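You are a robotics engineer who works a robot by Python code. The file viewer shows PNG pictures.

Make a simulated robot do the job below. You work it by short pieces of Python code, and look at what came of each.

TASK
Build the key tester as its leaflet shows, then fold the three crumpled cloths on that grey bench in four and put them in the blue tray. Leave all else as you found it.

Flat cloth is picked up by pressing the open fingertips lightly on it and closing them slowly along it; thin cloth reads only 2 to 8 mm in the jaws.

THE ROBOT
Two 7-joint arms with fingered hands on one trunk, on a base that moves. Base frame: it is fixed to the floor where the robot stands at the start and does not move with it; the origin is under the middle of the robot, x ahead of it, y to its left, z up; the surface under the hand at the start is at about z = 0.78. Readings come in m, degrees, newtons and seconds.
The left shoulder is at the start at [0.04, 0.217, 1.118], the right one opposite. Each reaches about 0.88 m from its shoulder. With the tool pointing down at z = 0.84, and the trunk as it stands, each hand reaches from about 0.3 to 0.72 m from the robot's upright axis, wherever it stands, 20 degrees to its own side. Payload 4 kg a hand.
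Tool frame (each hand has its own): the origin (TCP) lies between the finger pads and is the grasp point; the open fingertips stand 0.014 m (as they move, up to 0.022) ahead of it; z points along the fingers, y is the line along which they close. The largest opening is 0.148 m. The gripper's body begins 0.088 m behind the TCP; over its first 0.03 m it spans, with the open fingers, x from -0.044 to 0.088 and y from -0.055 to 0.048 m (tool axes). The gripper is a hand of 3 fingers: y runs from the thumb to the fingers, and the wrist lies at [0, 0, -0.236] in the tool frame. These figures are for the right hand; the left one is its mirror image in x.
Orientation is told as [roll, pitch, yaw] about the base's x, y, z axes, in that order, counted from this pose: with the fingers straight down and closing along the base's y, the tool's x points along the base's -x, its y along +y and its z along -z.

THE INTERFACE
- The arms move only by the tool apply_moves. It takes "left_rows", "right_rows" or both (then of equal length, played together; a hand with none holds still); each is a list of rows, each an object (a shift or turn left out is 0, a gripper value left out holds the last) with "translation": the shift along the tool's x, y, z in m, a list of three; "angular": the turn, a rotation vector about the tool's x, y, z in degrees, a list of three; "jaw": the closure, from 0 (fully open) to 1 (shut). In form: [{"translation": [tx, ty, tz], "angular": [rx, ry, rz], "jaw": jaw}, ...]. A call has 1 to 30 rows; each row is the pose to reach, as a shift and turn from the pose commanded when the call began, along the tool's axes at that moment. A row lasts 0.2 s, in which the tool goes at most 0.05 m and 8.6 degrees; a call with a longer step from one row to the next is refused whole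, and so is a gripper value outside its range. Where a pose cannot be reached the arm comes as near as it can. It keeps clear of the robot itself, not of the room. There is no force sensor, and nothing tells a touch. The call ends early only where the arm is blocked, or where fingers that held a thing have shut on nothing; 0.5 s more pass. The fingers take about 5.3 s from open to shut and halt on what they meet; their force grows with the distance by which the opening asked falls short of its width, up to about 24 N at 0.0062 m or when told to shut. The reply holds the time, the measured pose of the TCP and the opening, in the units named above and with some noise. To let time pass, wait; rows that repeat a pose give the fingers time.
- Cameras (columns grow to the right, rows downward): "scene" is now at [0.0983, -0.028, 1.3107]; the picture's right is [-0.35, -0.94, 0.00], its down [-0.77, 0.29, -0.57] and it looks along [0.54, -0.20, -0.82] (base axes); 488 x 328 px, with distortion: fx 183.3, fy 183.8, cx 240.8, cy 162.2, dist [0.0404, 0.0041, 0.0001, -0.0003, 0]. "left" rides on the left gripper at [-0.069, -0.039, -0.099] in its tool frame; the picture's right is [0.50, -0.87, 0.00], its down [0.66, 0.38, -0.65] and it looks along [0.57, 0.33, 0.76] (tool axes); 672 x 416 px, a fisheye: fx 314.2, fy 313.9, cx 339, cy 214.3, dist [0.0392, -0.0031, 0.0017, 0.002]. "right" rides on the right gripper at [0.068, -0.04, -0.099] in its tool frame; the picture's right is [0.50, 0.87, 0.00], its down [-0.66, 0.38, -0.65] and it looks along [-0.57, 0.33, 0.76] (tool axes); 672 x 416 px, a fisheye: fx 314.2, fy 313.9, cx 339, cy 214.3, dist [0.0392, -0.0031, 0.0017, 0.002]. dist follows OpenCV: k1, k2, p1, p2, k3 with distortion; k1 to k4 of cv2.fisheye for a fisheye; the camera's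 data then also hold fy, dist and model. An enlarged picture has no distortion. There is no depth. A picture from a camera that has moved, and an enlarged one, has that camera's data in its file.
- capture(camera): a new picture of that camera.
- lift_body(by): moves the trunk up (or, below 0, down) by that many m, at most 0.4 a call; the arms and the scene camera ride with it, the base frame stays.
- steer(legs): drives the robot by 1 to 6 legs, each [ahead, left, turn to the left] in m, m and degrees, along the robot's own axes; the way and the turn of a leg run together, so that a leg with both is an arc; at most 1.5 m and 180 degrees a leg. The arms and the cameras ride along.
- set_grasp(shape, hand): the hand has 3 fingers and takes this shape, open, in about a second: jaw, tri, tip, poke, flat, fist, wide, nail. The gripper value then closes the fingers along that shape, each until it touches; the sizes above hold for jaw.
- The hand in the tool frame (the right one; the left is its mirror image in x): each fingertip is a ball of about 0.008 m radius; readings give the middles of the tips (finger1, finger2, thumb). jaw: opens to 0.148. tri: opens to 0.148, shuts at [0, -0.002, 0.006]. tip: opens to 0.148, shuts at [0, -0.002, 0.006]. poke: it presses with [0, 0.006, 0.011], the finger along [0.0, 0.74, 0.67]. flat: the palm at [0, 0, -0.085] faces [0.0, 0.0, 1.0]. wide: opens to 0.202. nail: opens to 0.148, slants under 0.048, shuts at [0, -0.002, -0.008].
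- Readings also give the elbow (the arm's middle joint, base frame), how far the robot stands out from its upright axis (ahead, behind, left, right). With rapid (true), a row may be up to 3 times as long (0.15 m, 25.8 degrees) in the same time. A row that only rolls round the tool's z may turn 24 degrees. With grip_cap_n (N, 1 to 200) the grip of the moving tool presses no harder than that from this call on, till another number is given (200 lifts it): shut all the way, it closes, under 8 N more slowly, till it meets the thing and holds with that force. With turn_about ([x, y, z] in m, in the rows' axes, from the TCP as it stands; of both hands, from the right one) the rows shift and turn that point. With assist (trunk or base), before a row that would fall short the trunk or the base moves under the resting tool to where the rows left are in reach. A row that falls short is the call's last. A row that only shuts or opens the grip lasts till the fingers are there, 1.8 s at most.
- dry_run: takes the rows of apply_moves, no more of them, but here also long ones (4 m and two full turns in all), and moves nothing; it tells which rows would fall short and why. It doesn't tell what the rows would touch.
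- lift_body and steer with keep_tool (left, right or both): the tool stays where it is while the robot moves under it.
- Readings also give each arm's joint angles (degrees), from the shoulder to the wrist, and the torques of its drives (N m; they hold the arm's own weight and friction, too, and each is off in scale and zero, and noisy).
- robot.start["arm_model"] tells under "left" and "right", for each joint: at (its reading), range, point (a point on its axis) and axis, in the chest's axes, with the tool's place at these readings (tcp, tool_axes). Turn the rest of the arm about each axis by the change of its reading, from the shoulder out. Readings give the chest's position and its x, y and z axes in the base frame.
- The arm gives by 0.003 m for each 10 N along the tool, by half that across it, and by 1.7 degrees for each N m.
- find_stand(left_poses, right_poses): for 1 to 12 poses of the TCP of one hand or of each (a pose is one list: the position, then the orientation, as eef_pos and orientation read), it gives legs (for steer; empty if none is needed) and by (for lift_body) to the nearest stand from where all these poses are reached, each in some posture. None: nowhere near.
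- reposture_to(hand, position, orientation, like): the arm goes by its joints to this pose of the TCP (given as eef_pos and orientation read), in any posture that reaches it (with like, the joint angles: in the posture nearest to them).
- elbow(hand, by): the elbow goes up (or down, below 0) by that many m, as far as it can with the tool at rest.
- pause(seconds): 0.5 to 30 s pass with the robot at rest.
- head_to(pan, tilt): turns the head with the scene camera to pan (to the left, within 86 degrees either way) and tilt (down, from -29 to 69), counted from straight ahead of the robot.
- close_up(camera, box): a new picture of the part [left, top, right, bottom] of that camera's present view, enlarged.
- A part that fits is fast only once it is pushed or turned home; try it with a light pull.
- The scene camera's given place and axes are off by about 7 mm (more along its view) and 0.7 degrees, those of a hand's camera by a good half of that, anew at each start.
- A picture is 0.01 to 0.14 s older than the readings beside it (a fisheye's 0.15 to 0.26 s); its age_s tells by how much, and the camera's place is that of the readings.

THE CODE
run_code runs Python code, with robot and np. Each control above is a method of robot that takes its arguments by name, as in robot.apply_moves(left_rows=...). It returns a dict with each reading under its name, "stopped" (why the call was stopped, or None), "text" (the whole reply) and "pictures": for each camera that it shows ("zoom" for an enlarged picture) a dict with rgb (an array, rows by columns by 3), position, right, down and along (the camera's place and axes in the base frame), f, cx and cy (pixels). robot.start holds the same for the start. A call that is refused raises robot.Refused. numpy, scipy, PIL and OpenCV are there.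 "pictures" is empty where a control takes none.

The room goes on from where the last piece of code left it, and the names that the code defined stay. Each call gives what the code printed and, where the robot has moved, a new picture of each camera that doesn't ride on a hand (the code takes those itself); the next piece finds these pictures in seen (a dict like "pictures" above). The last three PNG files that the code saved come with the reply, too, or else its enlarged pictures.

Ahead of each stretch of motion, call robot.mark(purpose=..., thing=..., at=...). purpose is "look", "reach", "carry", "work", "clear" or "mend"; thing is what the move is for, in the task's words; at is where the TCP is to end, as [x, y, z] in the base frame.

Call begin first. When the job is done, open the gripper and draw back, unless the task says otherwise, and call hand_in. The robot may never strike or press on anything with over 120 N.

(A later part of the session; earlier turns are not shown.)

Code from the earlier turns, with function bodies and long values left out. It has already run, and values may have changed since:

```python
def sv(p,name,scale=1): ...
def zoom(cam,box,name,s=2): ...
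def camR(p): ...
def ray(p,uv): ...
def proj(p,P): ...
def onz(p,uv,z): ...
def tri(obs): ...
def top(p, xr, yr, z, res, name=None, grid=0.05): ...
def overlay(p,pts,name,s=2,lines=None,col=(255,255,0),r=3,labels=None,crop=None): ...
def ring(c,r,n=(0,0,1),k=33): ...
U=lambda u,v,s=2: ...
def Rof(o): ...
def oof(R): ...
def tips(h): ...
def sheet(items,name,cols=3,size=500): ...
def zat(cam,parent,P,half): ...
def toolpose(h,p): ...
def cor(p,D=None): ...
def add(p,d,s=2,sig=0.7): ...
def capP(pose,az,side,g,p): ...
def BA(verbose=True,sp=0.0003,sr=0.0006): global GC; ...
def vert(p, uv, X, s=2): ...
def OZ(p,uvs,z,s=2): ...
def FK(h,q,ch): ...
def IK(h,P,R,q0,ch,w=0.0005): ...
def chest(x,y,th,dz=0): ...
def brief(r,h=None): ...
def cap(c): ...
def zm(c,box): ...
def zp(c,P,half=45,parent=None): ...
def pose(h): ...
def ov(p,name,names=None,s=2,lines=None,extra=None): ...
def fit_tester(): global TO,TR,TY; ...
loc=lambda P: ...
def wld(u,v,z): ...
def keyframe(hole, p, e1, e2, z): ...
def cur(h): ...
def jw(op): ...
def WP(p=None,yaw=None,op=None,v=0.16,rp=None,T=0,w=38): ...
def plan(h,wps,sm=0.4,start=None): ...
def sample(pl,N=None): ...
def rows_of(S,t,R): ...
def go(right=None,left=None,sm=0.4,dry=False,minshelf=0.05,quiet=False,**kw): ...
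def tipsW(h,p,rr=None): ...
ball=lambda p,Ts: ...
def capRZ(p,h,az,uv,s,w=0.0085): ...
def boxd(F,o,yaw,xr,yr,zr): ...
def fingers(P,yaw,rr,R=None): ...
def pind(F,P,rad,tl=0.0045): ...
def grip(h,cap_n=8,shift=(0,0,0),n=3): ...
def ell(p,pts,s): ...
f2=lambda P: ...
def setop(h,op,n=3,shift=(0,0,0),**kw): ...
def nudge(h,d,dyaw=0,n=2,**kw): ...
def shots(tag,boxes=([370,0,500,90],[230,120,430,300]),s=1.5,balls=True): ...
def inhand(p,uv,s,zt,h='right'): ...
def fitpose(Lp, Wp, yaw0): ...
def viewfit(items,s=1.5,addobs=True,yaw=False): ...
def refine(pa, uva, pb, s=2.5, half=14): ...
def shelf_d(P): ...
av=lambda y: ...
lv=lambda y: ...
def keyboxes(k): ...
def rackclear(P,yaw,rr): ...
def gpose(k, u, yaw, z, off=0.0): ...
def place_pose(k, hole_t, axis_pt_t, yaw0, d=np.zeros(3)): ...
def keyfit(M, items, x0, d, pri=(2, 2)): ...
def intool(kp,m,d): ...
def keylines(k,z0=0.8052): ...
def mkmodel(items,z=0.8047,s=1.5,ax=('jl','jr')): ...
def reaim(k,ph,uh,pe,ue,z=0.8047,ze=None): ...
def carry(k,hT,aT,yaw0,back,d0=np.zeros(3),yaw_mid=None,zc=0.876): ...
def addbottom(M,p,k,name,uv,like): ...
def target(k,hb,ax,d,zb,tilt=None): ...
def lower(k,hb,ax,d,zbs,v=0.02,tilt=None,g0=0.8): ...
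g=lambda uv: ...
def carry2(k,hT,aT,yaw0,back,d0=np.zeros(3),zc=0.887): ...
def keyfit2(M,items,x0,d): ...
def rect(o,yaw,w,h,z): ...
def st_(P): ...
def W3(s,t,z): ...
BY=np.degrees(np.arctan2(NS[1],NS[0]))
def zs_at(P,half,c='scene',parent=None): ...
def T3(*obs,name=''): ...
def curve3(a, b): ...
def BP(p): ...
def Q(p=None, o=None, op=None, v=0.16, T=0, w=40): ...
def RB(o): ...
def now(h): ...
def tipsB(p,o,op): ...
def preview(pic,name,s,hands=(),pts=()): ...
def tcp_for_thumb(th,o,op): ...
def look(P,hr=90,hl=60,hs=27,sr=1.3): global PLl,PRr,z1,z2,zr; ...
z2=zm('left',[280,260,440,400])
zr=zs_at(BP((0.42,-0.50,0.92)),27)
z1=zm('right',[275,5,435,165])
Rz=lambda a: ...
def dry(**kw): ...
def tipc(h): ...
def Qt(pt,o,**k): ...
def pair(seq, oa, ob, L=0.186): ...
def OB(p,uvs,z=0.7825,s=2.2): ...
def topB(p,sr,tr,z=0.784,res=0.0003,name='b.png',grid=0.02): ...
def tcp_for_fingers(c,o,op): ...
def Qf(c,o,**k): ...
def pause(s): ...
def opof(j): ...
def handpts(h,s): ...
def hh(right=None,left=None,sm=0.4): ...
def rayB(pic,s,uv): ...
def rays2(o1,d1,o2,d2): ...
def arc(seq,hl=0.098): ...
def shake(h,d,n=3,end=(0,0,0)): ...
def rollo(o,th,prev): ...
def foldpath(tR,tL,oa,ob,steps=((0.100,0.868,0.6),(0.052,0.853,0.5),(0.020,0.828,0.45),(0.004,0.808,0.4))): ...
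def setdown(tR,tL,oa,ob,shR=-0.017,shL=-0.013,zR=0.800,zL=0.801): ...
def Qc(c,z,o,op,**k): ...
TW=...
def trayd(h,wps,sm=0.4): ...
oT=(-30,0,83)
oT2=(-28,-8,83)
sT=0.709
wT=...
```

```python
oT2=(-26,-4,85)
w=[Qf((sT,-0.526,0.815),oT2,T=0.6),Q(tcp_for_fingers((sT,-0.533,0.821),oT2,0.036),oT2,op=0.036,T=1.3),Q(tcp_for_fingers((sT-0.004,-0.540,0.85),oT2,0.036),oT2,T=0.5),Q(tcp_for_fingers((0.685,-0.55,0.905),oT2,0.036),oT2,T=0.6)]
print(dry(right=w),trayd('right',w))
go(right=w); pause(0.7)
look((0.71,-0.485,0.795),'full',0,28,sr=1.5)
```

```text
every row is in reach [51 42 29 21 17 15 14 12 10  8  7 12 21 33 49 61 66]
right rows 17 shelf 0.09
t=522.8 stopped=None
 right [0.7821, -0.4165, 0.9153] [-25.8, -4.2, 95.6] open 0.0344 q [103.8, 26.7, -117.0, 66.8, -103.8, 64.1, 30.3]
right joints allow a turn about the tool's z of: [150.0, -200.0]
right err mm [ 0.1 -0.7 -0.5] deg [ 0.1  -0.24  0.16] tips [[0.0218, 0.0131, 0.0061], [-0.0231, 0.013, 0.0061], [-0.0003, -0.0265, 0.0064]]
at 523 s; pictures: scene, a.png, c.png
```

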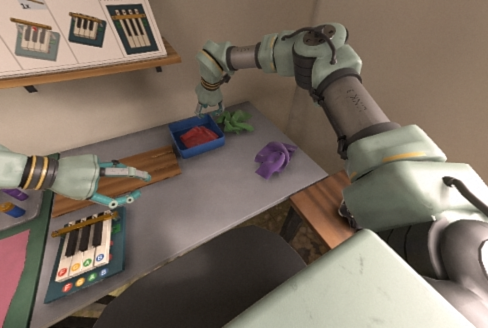

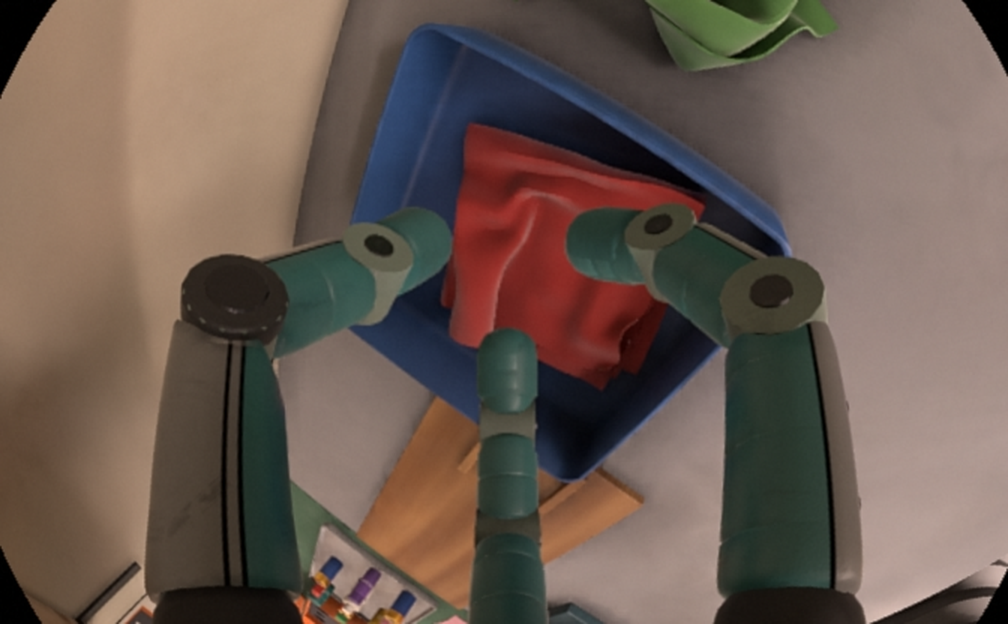

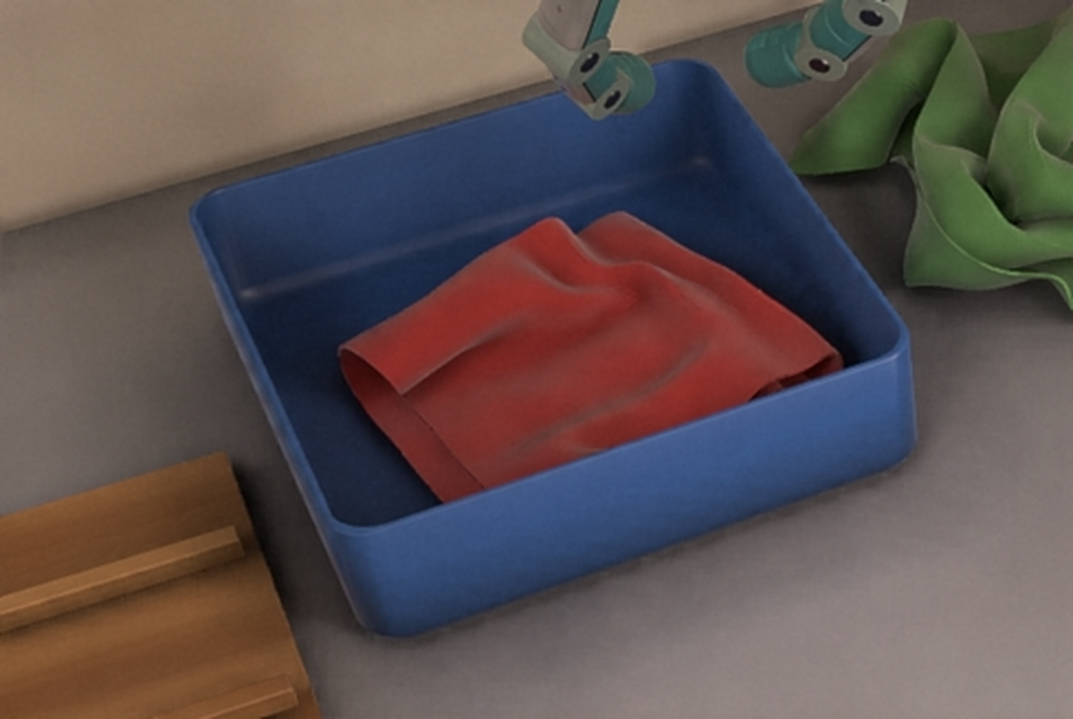

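```python
zt=zs_at(BP((0.705,-0.485,0.795)),110,'right'); sv(zt,'a.png',1.5)
topB(zt,(0.61,0.81),(-0.595,-0.395),0.793,0.0002,'b.png')
```

```text
at 523 s; pictures: a.png, b.png
```

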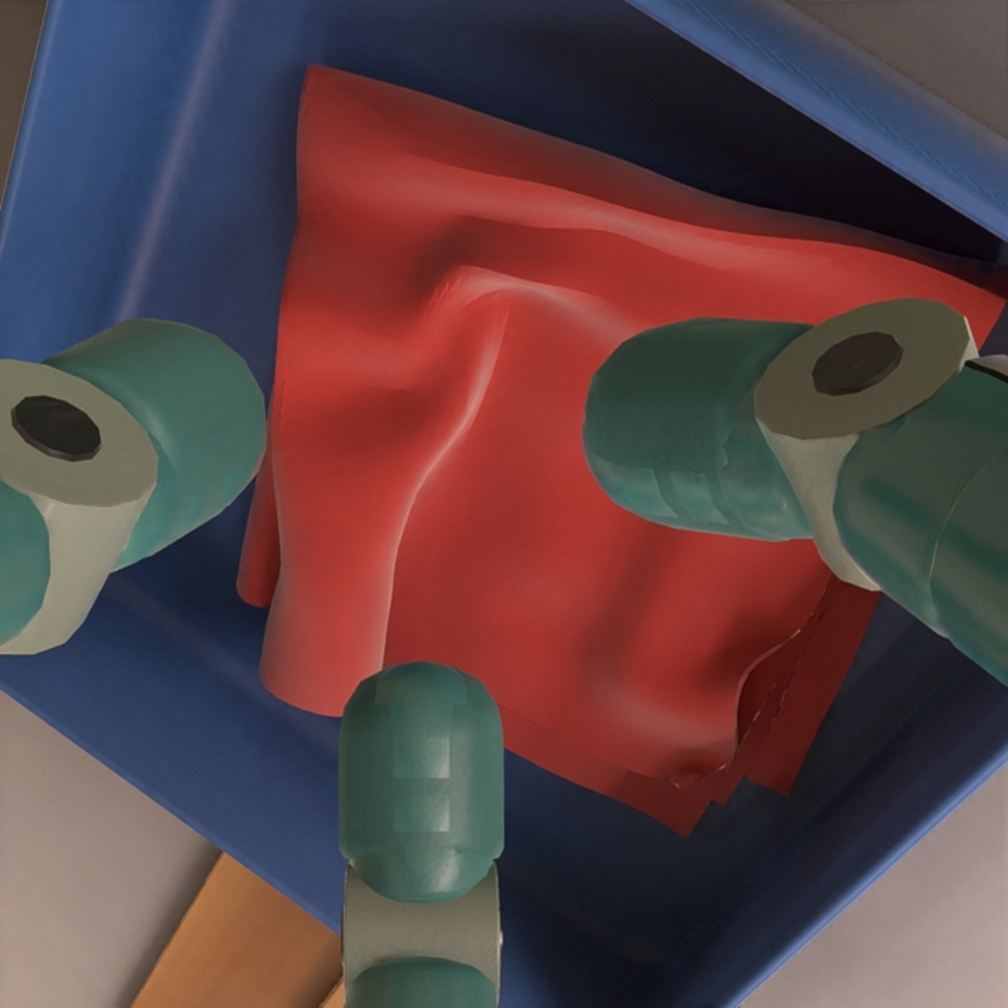

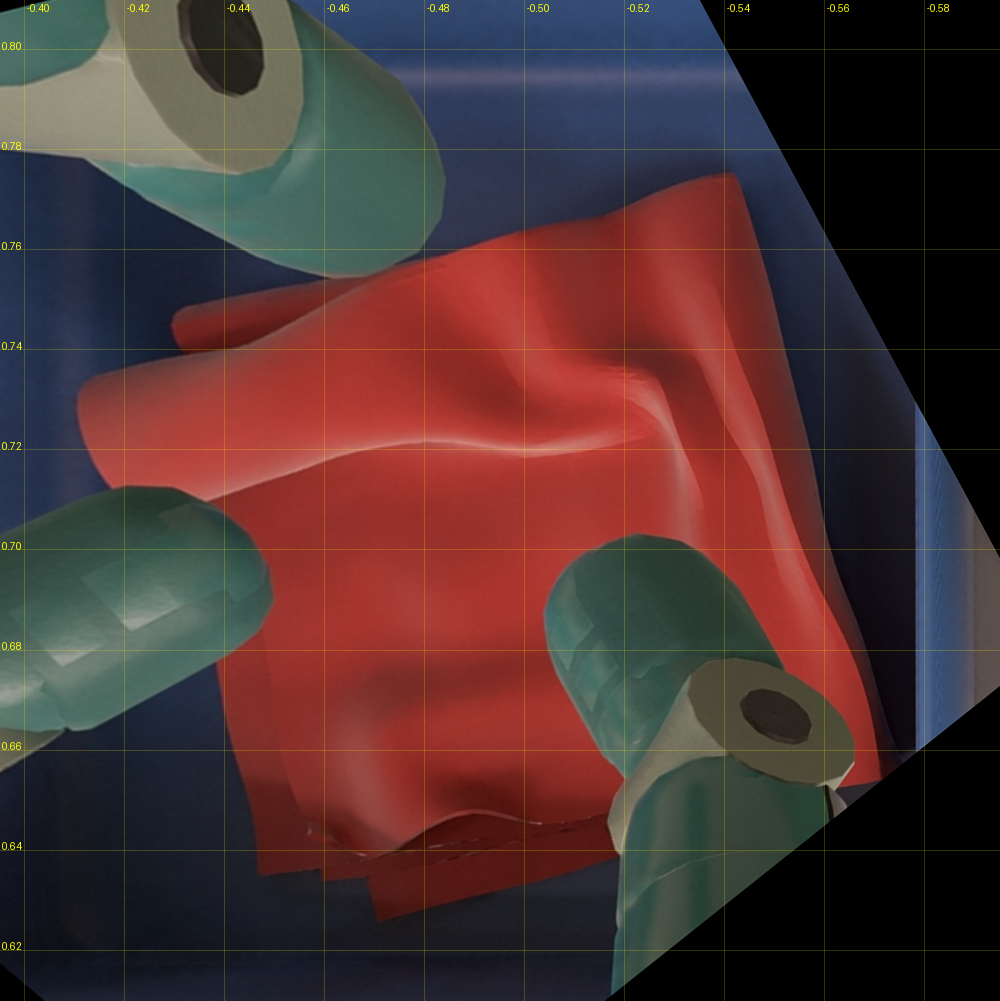

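```python
T3((zt,1.5,(262,680)),(zr,2.2,(338,348)),name='roll far end')
T3((zt,1.5,(312,67)),(zr,2.2,(615,212)),name='centre corner')
curve3((zr,2.2,[(400,392),(450,360),(500,330),(560,305),(620,290)]),(zt,1.5,[(380,720),(392,580),(412,500),(470,420),(500,340),(500,290)]))
curve3((zr,2.2,[(400,310),(480,258),(553,218)]),(zt,1.5,[(262,680),(280,560),(272,440),(283,300),(298,220),(305,75)]))
curve3((zr,2.2,[(600,268),(640,264),(690,290)]),(zt,1.5,[(410,340),(440,285),(470,268),(530,282),(600,300),(640,335)]))
```

```text
roll far end [ 0.7295 -0.4269  0.8088] err mm [0.3 0.3]
centre corner [ 0.7762 -0.5398  0.7926] err mm [2. 2.]
(400, 392) [[0.705, -0.439, 0.804]]
(450, 360) [[0.712, -0.458, 0.804]]
(500, 330) [[0.717, -0.478, 0.806]]
(560, 305) [[0.718, -0.499, 0.808]]
(620, 290) [[0.718, -0.521, 0.806]]
(400, 310) [[0.732, -0.45, 0.814]]
(480, 258) [[0.743, -0.481, 0.817]]
(553, 218) [[0.754, -0.511, 0.816]]
(600, 268) [[0.733, -0.519, 0.806]]
(640, 264) [[0.73, -0.532, 0.805]]
(690, 290) [[0.704, -0.541, 0.808]]
at 523 s; pictures: none, as the robot has not moved
```

```python
oS=(-33,0,102); op=0.042
def Qs(c,o=oS,op=op,**k): return Q(tcp_for_fingers(c,o,op),o,op=op,**k)
w=[Qs((0.688,-0.488,0.85),v=0.12),Qs((0.694,-0.485,0.8125),v=0.07),Qs((0.722,-0.478,0.8105),v=0.04),Qs((0.750,-0.471,0.8085),v=0.04),Qs((0.752,-0.472,0.835),v=0.07),Qs((0.70,-0.53,0.90),(-26,0,92),v=0.14)]
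print(dry(right=w),trayd('right',w))
```

```text
every row is in reach [62 56 52 51 41 33 27 29 34 32 30 28 20 13 12 21 37 56 61 65 68]
at 523 s; pictures: scene
```

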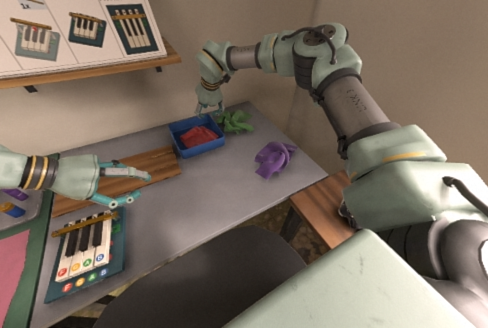

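```python
robot.mark(purpose='work',thing='red cloth, smoothed in the tray',at=BP((0.75,-0.471,0.81)).tolist())
go(right=w); pause(0.7)
look((0.71,-0.485,0.795),120,0,28,sr=1.5)
```

```text
right rows 21 shelf 0.065
t=528.1 stopped=None
 right [0.7937, -0.3915, 0.9114] [-25.9, -0.1, 102.5] open 0.0405 q [102.4, 21.4, -117.2, 59.8, -101.8, 64.7, 20.3]
right joints allow a turn about the tool's z of: [160.0, -190.0]
right err mm [-0.4 -0.2 -0.1] deg [ 0.03 -0.14  0.04] tips [[0.0257, 0.0148, 0.0064], [-0.0255, 0.0146, 0.0058], [-0.0005, -0.029, 0.0056]]
at 529 s; pictures: scene, a.png, c.png
```

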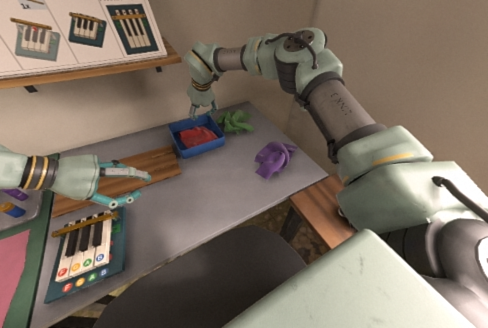

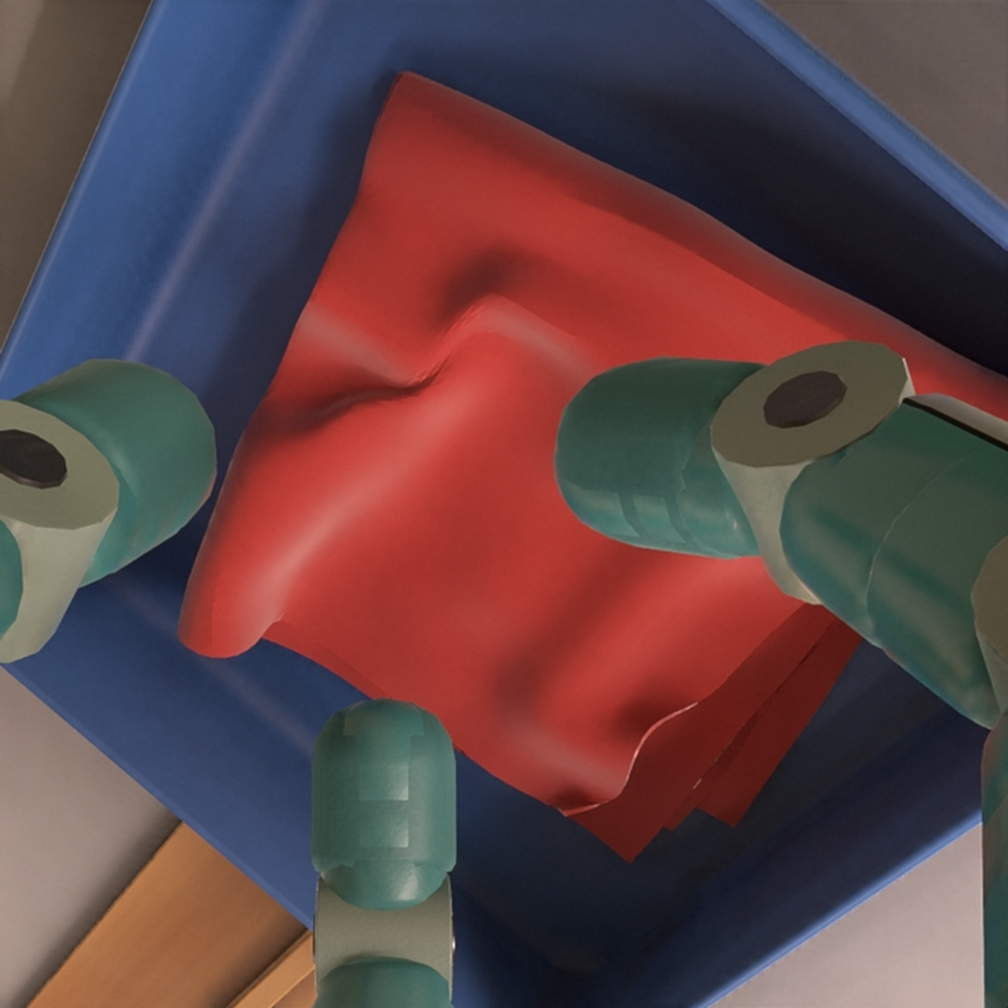

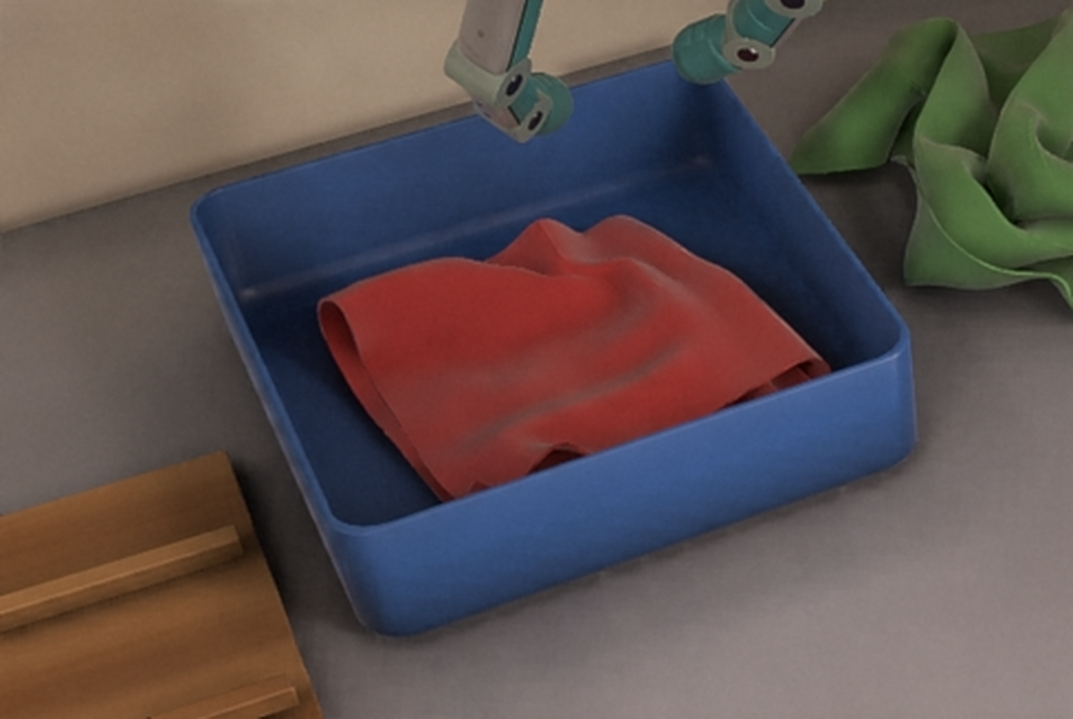

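```python
T3((z1,1.5,(185,640)),(zr,2.2,(318,303)),name='fold end')
topB(z1,(0.61,0.81),(-0.595,-0.395),0.793,0.00025,'b.png')
zP=zs_at(BP((0.44,-0.70,0.79)),22); sv(zP,'c.png',2.2)
topB(zP,(0.34,0.56),(-0.82,-0.58),0.785,0.00025,'a.png')
```

```text
fold end [ 0.7458 -0.4268  0.8155] err mm [0.9 0.9]
at 529 s; pictures: b.png, c.png, a.png
```

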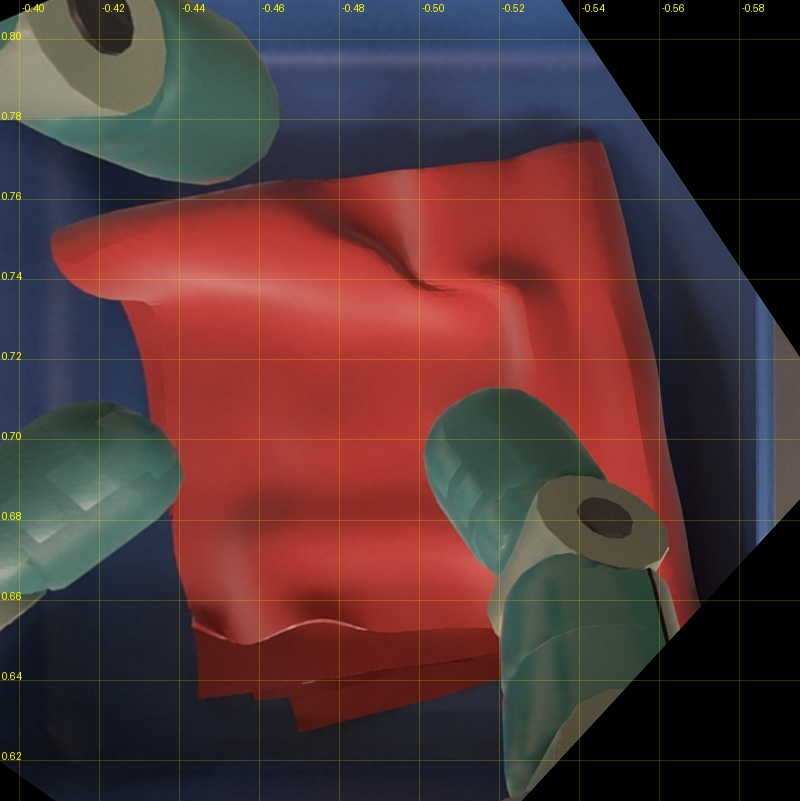

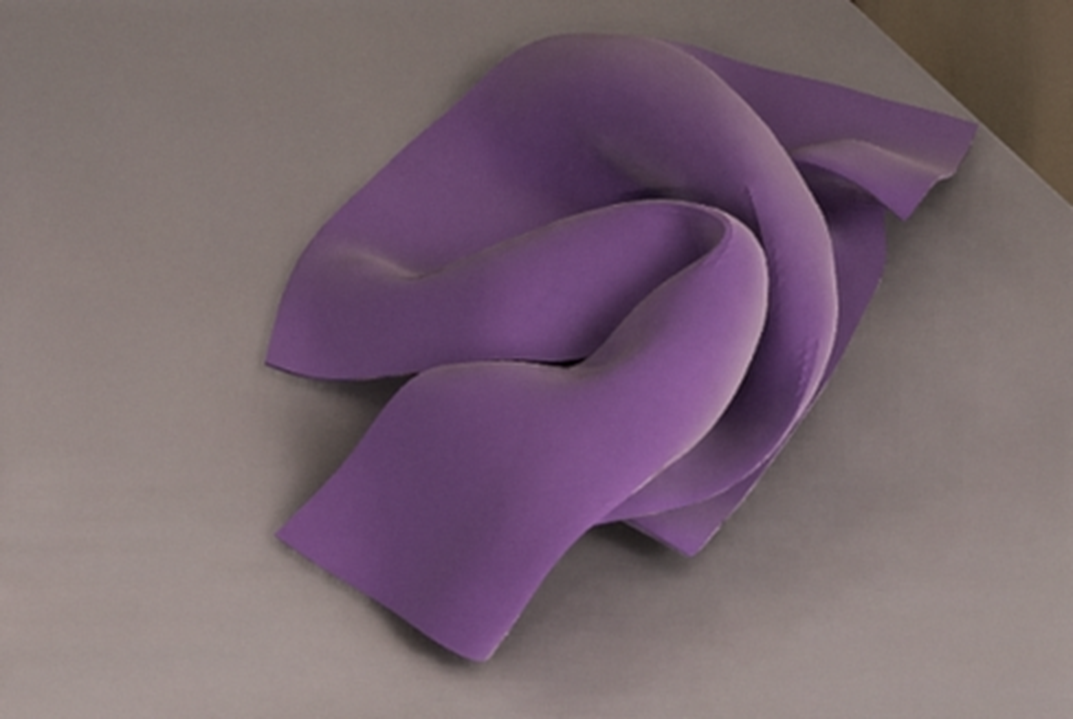

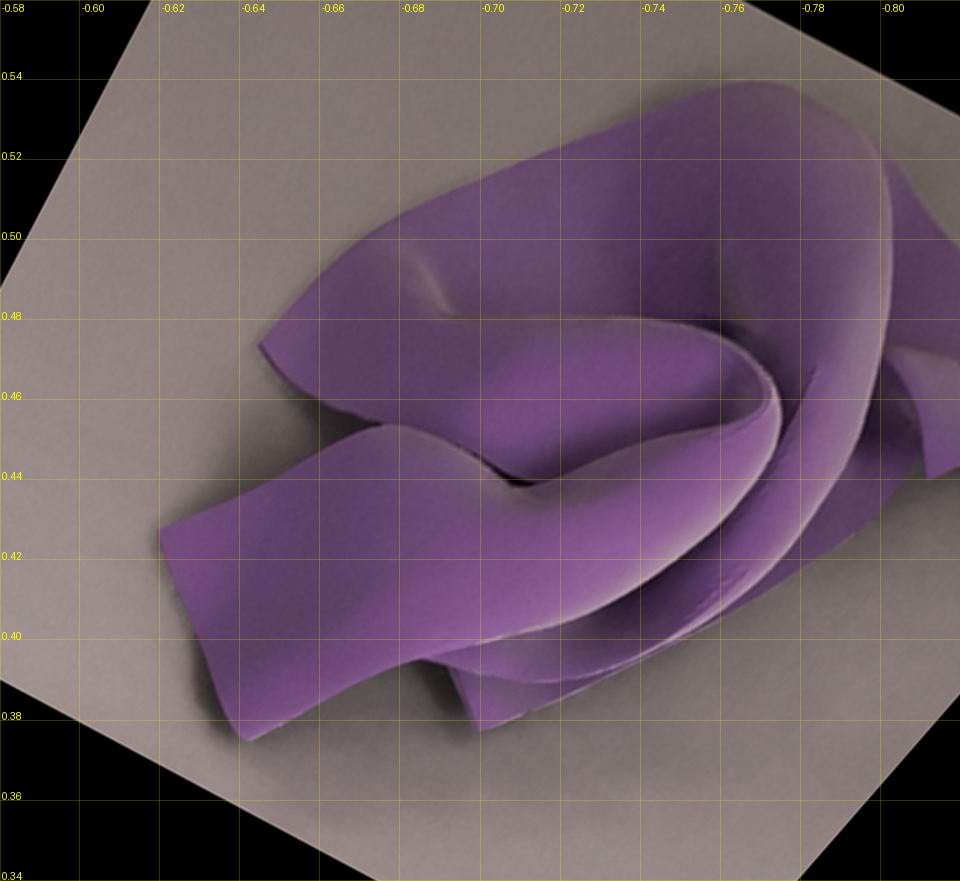

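```python
zl=zs_at(BP((0.44,-0.68,0.795)),45,'left'); sv(zl,'b.png',1.5)
```

```text
at 529 s; pictures: b.png
```

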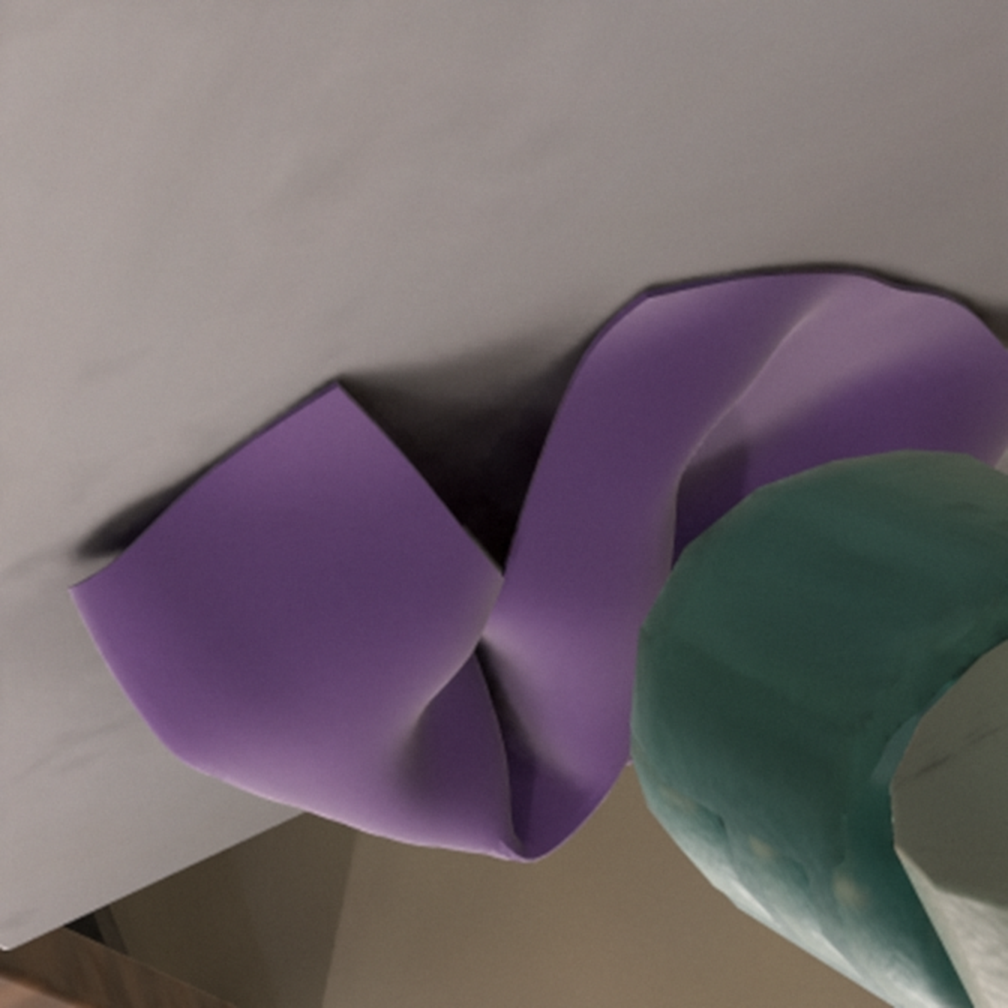

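```python
P1=T3((zl,1.5,(338,381)),(zP,2.2,(276,537)),name='P1')
P2=T3((zl,1.5,(645,292)),(zP,2.2,(266,362)),name='P2')
T3((zl,1.5,(70,588)),(zP,2.2,(484,660)),name='fold end')
print('P1 far edge'); curve3((zP,2.2,[(310,500),(345,460),(380,415),(420,372),(480,362),(560,366)]),(zl,1.5,[(338,381),(420,475),(503,577),(492,620),(478,645),(430,700)]))
print('P1 left edge'); curve3((zP,2.2,[(330,572),(380,602),(430,635)]),(zl,1.5,[(338,381),(215,465),(130,545),(70,588)]))
print('P2 near edge'); curve3((zP,2.2,[(300,376),(350,380),(410,374)]),(zl,1.5,[(645,292),(585,355),(545,450),(505,577)]))
print('P2 far edge'); curve3((zP,2.2,[(283,305),(305,250),(340,207),(400,155)]),(zl,1.5,[(645,292),(770,272),(850,270),(910,288),(960,300),(1005,345)]))
print('near fold'); curve3((zP,2.2,[(520,610),(560,555),(600,520),(680,455)]),(zl,1.5,[(70,588),(130,700),(175,755),(300,808),(420,845),(520,860)]))
```

```text
P1 [ 0.4305 -0.6215  0.7814] err mm [1.2 1.2]
P2 [ 0.4776 -0.6471  0.7817] err mm [0.7 0.7]
fold end [ 0.3767 -0.6426  0.7844] err mm [1.2 1.2]
P1 far edge
(310, 500) [[0.433, -0.632, 0.785]]
(345, 460) [[0.435, -0.642, 0.791]]
(380, 415) [[0.437, -0.653, 0.798]]
(420, 372) [[0.439, -0.664, 0.805], [0.428, -0.655, 0.822]]
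(480, 362) [[0.439, -0.681, 0.801], [0.427, -0.671, 0.817]]
(560, 366) [[0.436, -0.704, 0.79]]
P1 left edge
(330, 572) [[0.413, -0.626, 0.783]]
(380, 602) [[0.4, -0.63, 0.785]]
(430, 635) [[0.385, -0.634, 0.787]]
P2 near edge
(300, 376) [[0.463, -0.647, 0.79]]
(350, 380) [[0.454, -0.655, 0.795]]
(410, 374) [[0.453, -0.672, 0.789]]
P2 far edge
(283, 305) [[0.491, -0.66, 0.782]]
(305, 250) [[0.504, -0.675, 0.782]]
(340, 207) [[0.513, -0.691, 0.782]]
(400, 155) [[0.523, -0.715, 0.781]]
near fold
(520, 610) [[0.377, -0.651, 0.794]]
(560, 555) [[0.378, -0.661, 0.807]]
(600, 520) [[0.38, -0.672, 0.811]]
(680, 455) [[0.385, -0.696, 0.814]]
at 529 s; pictures: none, as the robot has not moved
```

```python
for o in [(35,20,101),(28,20,101),(28,12,101)]:
    th=np.array([0.431,-0.654,0.7905]); p=tcp_for_thumb(th,o,0.03)
    F=st_(fingers(BP(p),0,0.023,R=Rof([o[0],o[1],o[2]+BY])))
    print(o,dry(right=[Q(p+[0.04,0,0.10],o,op=0.03),Q(p+[0.02,0.004,0],o),Q(p,o)])); print(np.round(F[:,0],3)); print('thumb',np.round(F[2,[0,4,8,11,15,19]],3).tolist())
```

```text
(35, 20, 101) every row is in reach
[[ 0.405 -0.671  0.816]
 [ 0.398 -0.634  0.802]
 [ 0.431 -0.654  0.79 ]]
thumb [[0.431, -0.654, 0.79], [0.438, -0.651, 0.794], [0.445, -0.649, 0.797], [0.45, -0.647, 0.8], [0.462, -0.643, 0.805], [0.479, -0.637, 0.811]]
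(28, 20, 101) every row is in reach
[[ 0.404 -0.673  0.812]
 [ 0.396 -0.636  0.799]
 [ 0.431 -0.654  0.79 ]]
thumb [[0.431, -0.654, 0.79], [0.437, -0.651, 0.795], [0.443, -0.648, 0.799], [0.448, -0.646, 0.802], [0.46, -0.642, 0.808], [0.476, -0.636, 0.817]]
(28, 12, 101) every row is in reach
[[ 0.404 -0.676  0.81 ]
 [ 0.397 -0.637  0.802]
 [ 0.431 -0.654  0.79 ]]
thumb [[0.431, -0.654, 0.79], [0.437, -0.652, 0.795], [0.444, -0.65, 0.799], [0.449, -0.648, 0.803], [0.46, -0.644, 0.809], [0.476, -0.639, 0.818]]
at 529 s; pictures: scene
```

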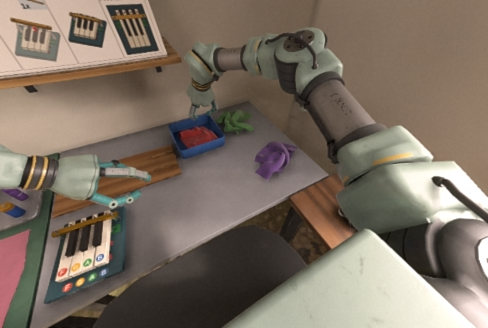

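```python
oP=(36,30,101); opP=0.036
def Qth(th,o,op,**k): return Q(tcp_for_thumb(th,o,max(op,0.006)),o,op=op,**k)
w=[Q((0.58,-0.60,0.915),(0,10,98),op=0.038,v=0.18),Qth((0.456,-0.647,0.835),oP,opP,v=0.15)]
print(dry(right=w),trayd('right',w).min())
robot.mark(purpose='reach',thing='corner of the purple cloth',at=BP((0.42,-0.652,0.80)).tolist())
go(right=w); pause(0.5)
look((0.435,-0.65,0.795),90,30,16,sr=1.5)
```

```text
every row is in reach 65
right rows 12 shelf 0.085
t=531.7 stopped=None
 right [0.5454, -0.5502, 0.8524] [35.8, 30.0, 111.3] open 0.0359 q [101.4, 21.4, -133.1, 76.1, -113.2, 126.6, -1.8]
right joints allow a turn about the tool's z of: [200.0, -170.0]
right err mm [ 0.2 -0.2  0.1] deg [-0.29 -0.07 -0.18] tips [[0.0222, 0.0132, 0.0062], [-0.0221, 0.0131, 0.0061], [0.0003, -0.0262, 0.006]]
at 532 s; pictures: scene, a.png, b.png, c.png
```

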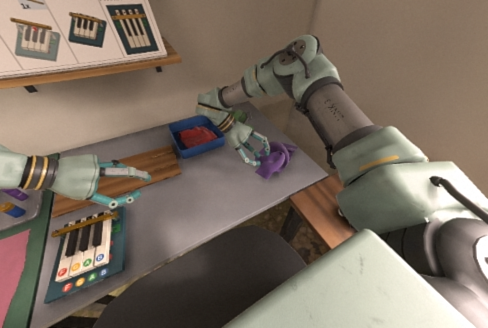

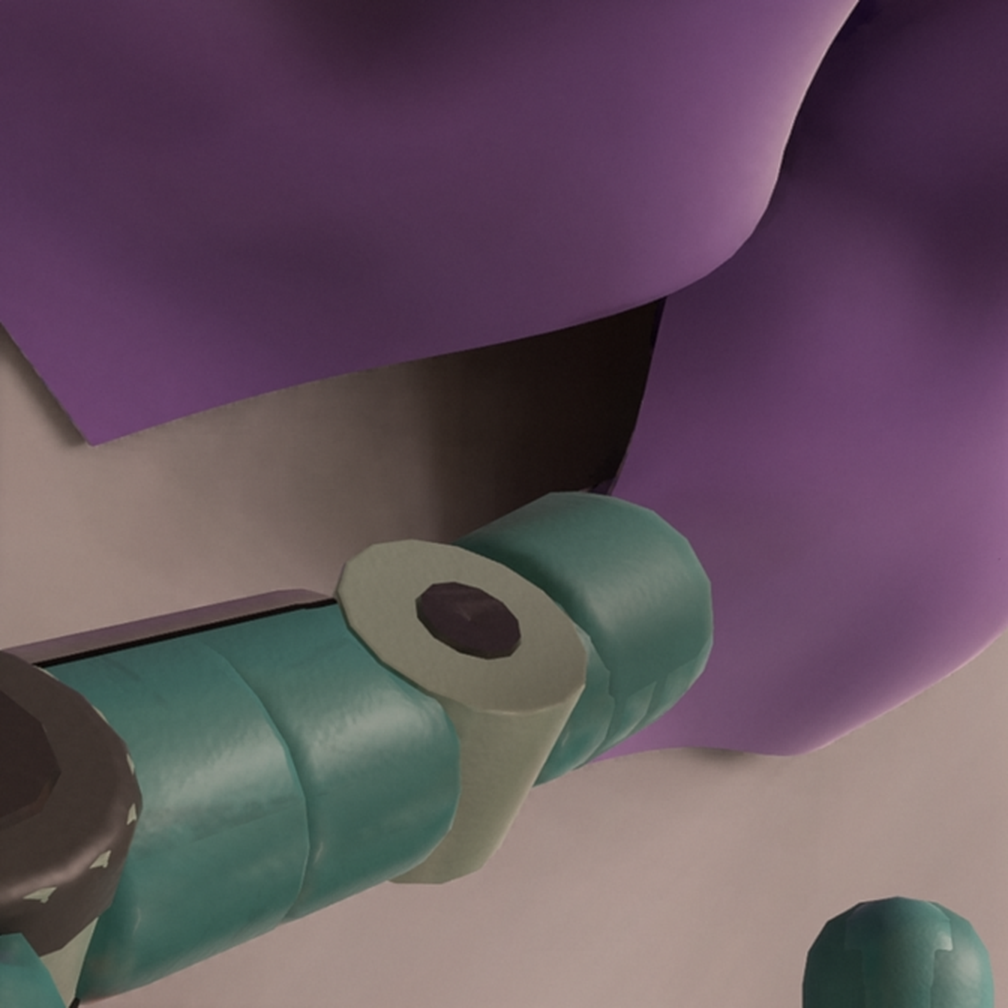

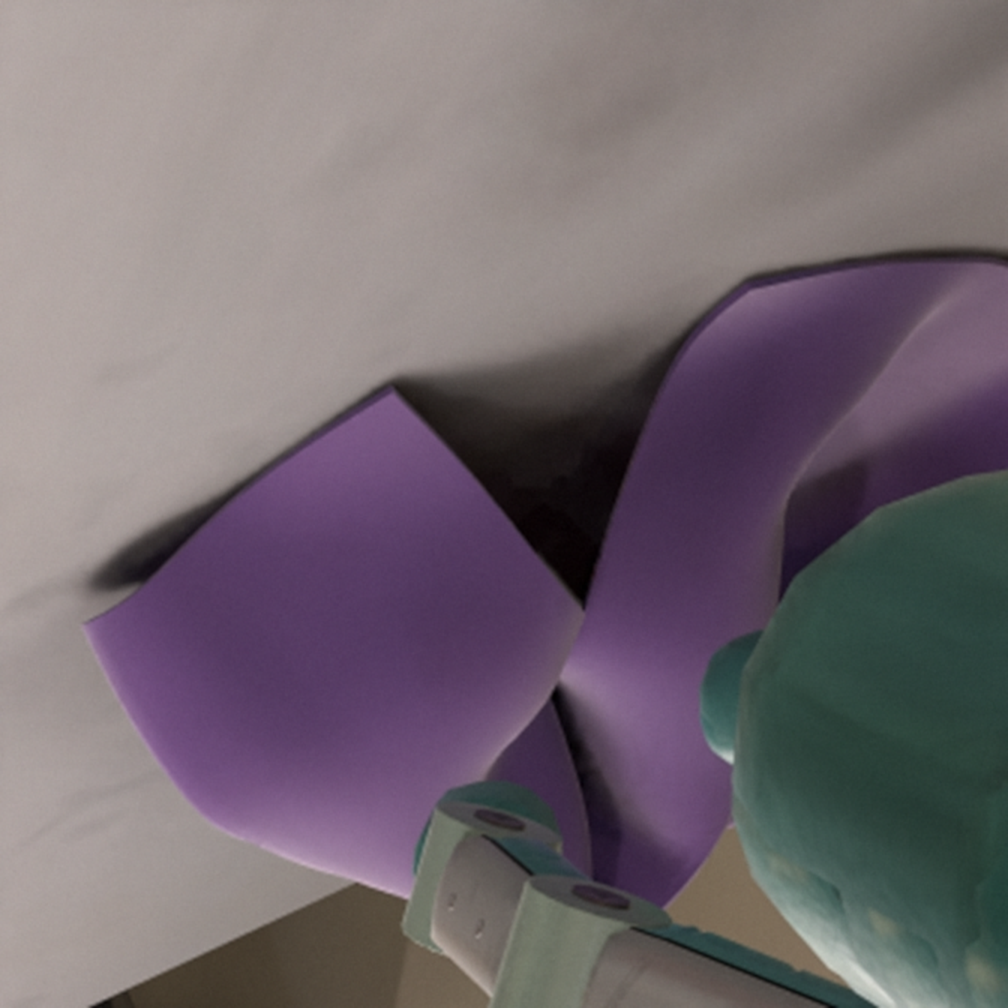

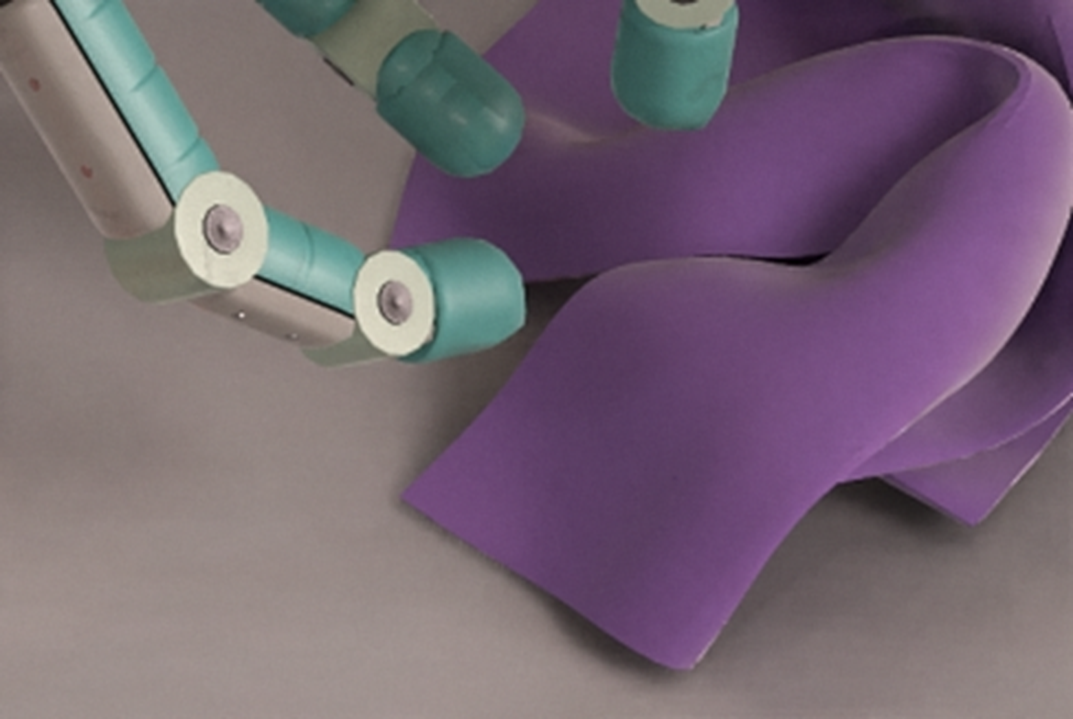

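```python
T3((z1,1.5,(90,445)),(z2,1.5,(750,285)),(zP,2.2,(266,362)),name='P2')
print('P2 near edge'); curve3((z1,1.5,[(250,395),(400,360),(550,330),(665,297),(745,243),(780,175)]),(z2,1.5,[(750,285),(685,345),(650,420),(610,530),(585,610),(560,680),(590,800),(592,870)]))
print('P1 far edge R/L'); curve3((z1,1.5,[(610,490),(635,430),(652,355),(665,300)]),(z2,1.5,[(392,386),(480,485),(583,610),(570,655),(556,685),(490,765)]))
print('P1 far edge R/S'); curve3((z1,1.5,[(610,490),(635,430),(652,355),(665,300)]),(zr,2.2,[(402,497),(470,430),(520,360),(570,295),(610,268),(690,255),(790,265),(840,250)]))
print('P1 far edge S/L'); curve3((zr,2.2,[(440,462),(470,430),(520,360),(570,295)]),(z2,1.5,[(392,386),(480,485),(583,610),(570,655),(556,685),(490,765)]))
T3((z2,1.5,(392,386)),(zr,2.2,(402,497)),name='P1')
```

```text
P2 [ 0.4772 -0.6466  0.7824] err mm [0.5 1.1 0.8]
P2 near edge
(250, 395) [[0.465, -0.655, 0.785]]
(400, 360) [[0.456, -0.663, 0.792]]
(550, 330) [[0.446, -0.67, 0.8]]
(665, 297) [[0.439, -0.677, 0.806]]
(745, 243) [[0.434, -0.684, 0.809]]
(780, 175) [[0.432, -0.691, 0.808]]
P1 far edge R/L
(610, 490) [[0.44, -0.658, 0.807]]
(635, 430) [[0.44, -0.664, 0.809]]
(652, 355) [[0.439, -0.671, 0.807]]
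(665, 300) [[0.439, -0.676, 0.806]]
P1 far edge R/S
(610, 490) [[0.438, -0.658, 0.805]]
(635, 430) [[0.438, -0.664, 0.807]]
(652, 355) [[0.438, -0.671, 0.805]]
(665, 300) [[0.437, -0.677, 0.804]]
P1 far edge S/L
(440, 462) [[0.432, -0.63, 0.783]]
(470, 430) [[0.433, -0.636, 0.786]]
(520, 360) [[0.436, -0.647, 0.795]]
(570, 295) [[0.439, -0.658, 0.803]]
P1 [ 0.4305 -0.6215  0.7815] err mm [1. 1.]
at 532 s; pictures: none, as the robot has not moved
```

```python
w=[Qth((0.453,-0.648,0.797),oP,opP,v=0.08),Qth((0.450,-0.650,0.7905),oP,opP,T=0.3),Qth((0.436,-0.654,0.790),oP,opP,v=0.035),Qth((0.427,-0.651,0.791),oP,opP,v=0.03)]
go(right=w,sm=0.3); pause(0.5)
look((0.425,-0.65,0.795),90,30,16,sr=1.5)
```

```text
right rows 10 shelf 0.157
t=534.8 stopped=None
 right [0.5171, -0.5591, 0.8085] [36.3, 30.3, 111.6] open 0.0357 q [95.8, 24.7, -129.9, 81.8, -116.5, 123.9, 6.2]
right joints allow a turn about the tool's z of: [190.0, -180.0]
right err mm [-0.4  0.1  0.1] deg [0.2  0.29 0.12] tips [[0.0222, 0.0132, 0.0062], [-0.0221, 0.0131, 0.0061], [0.0003, -0.0262, 0.006]]
at 535 s; pictures: scene, a.png, b.png, c.png
```

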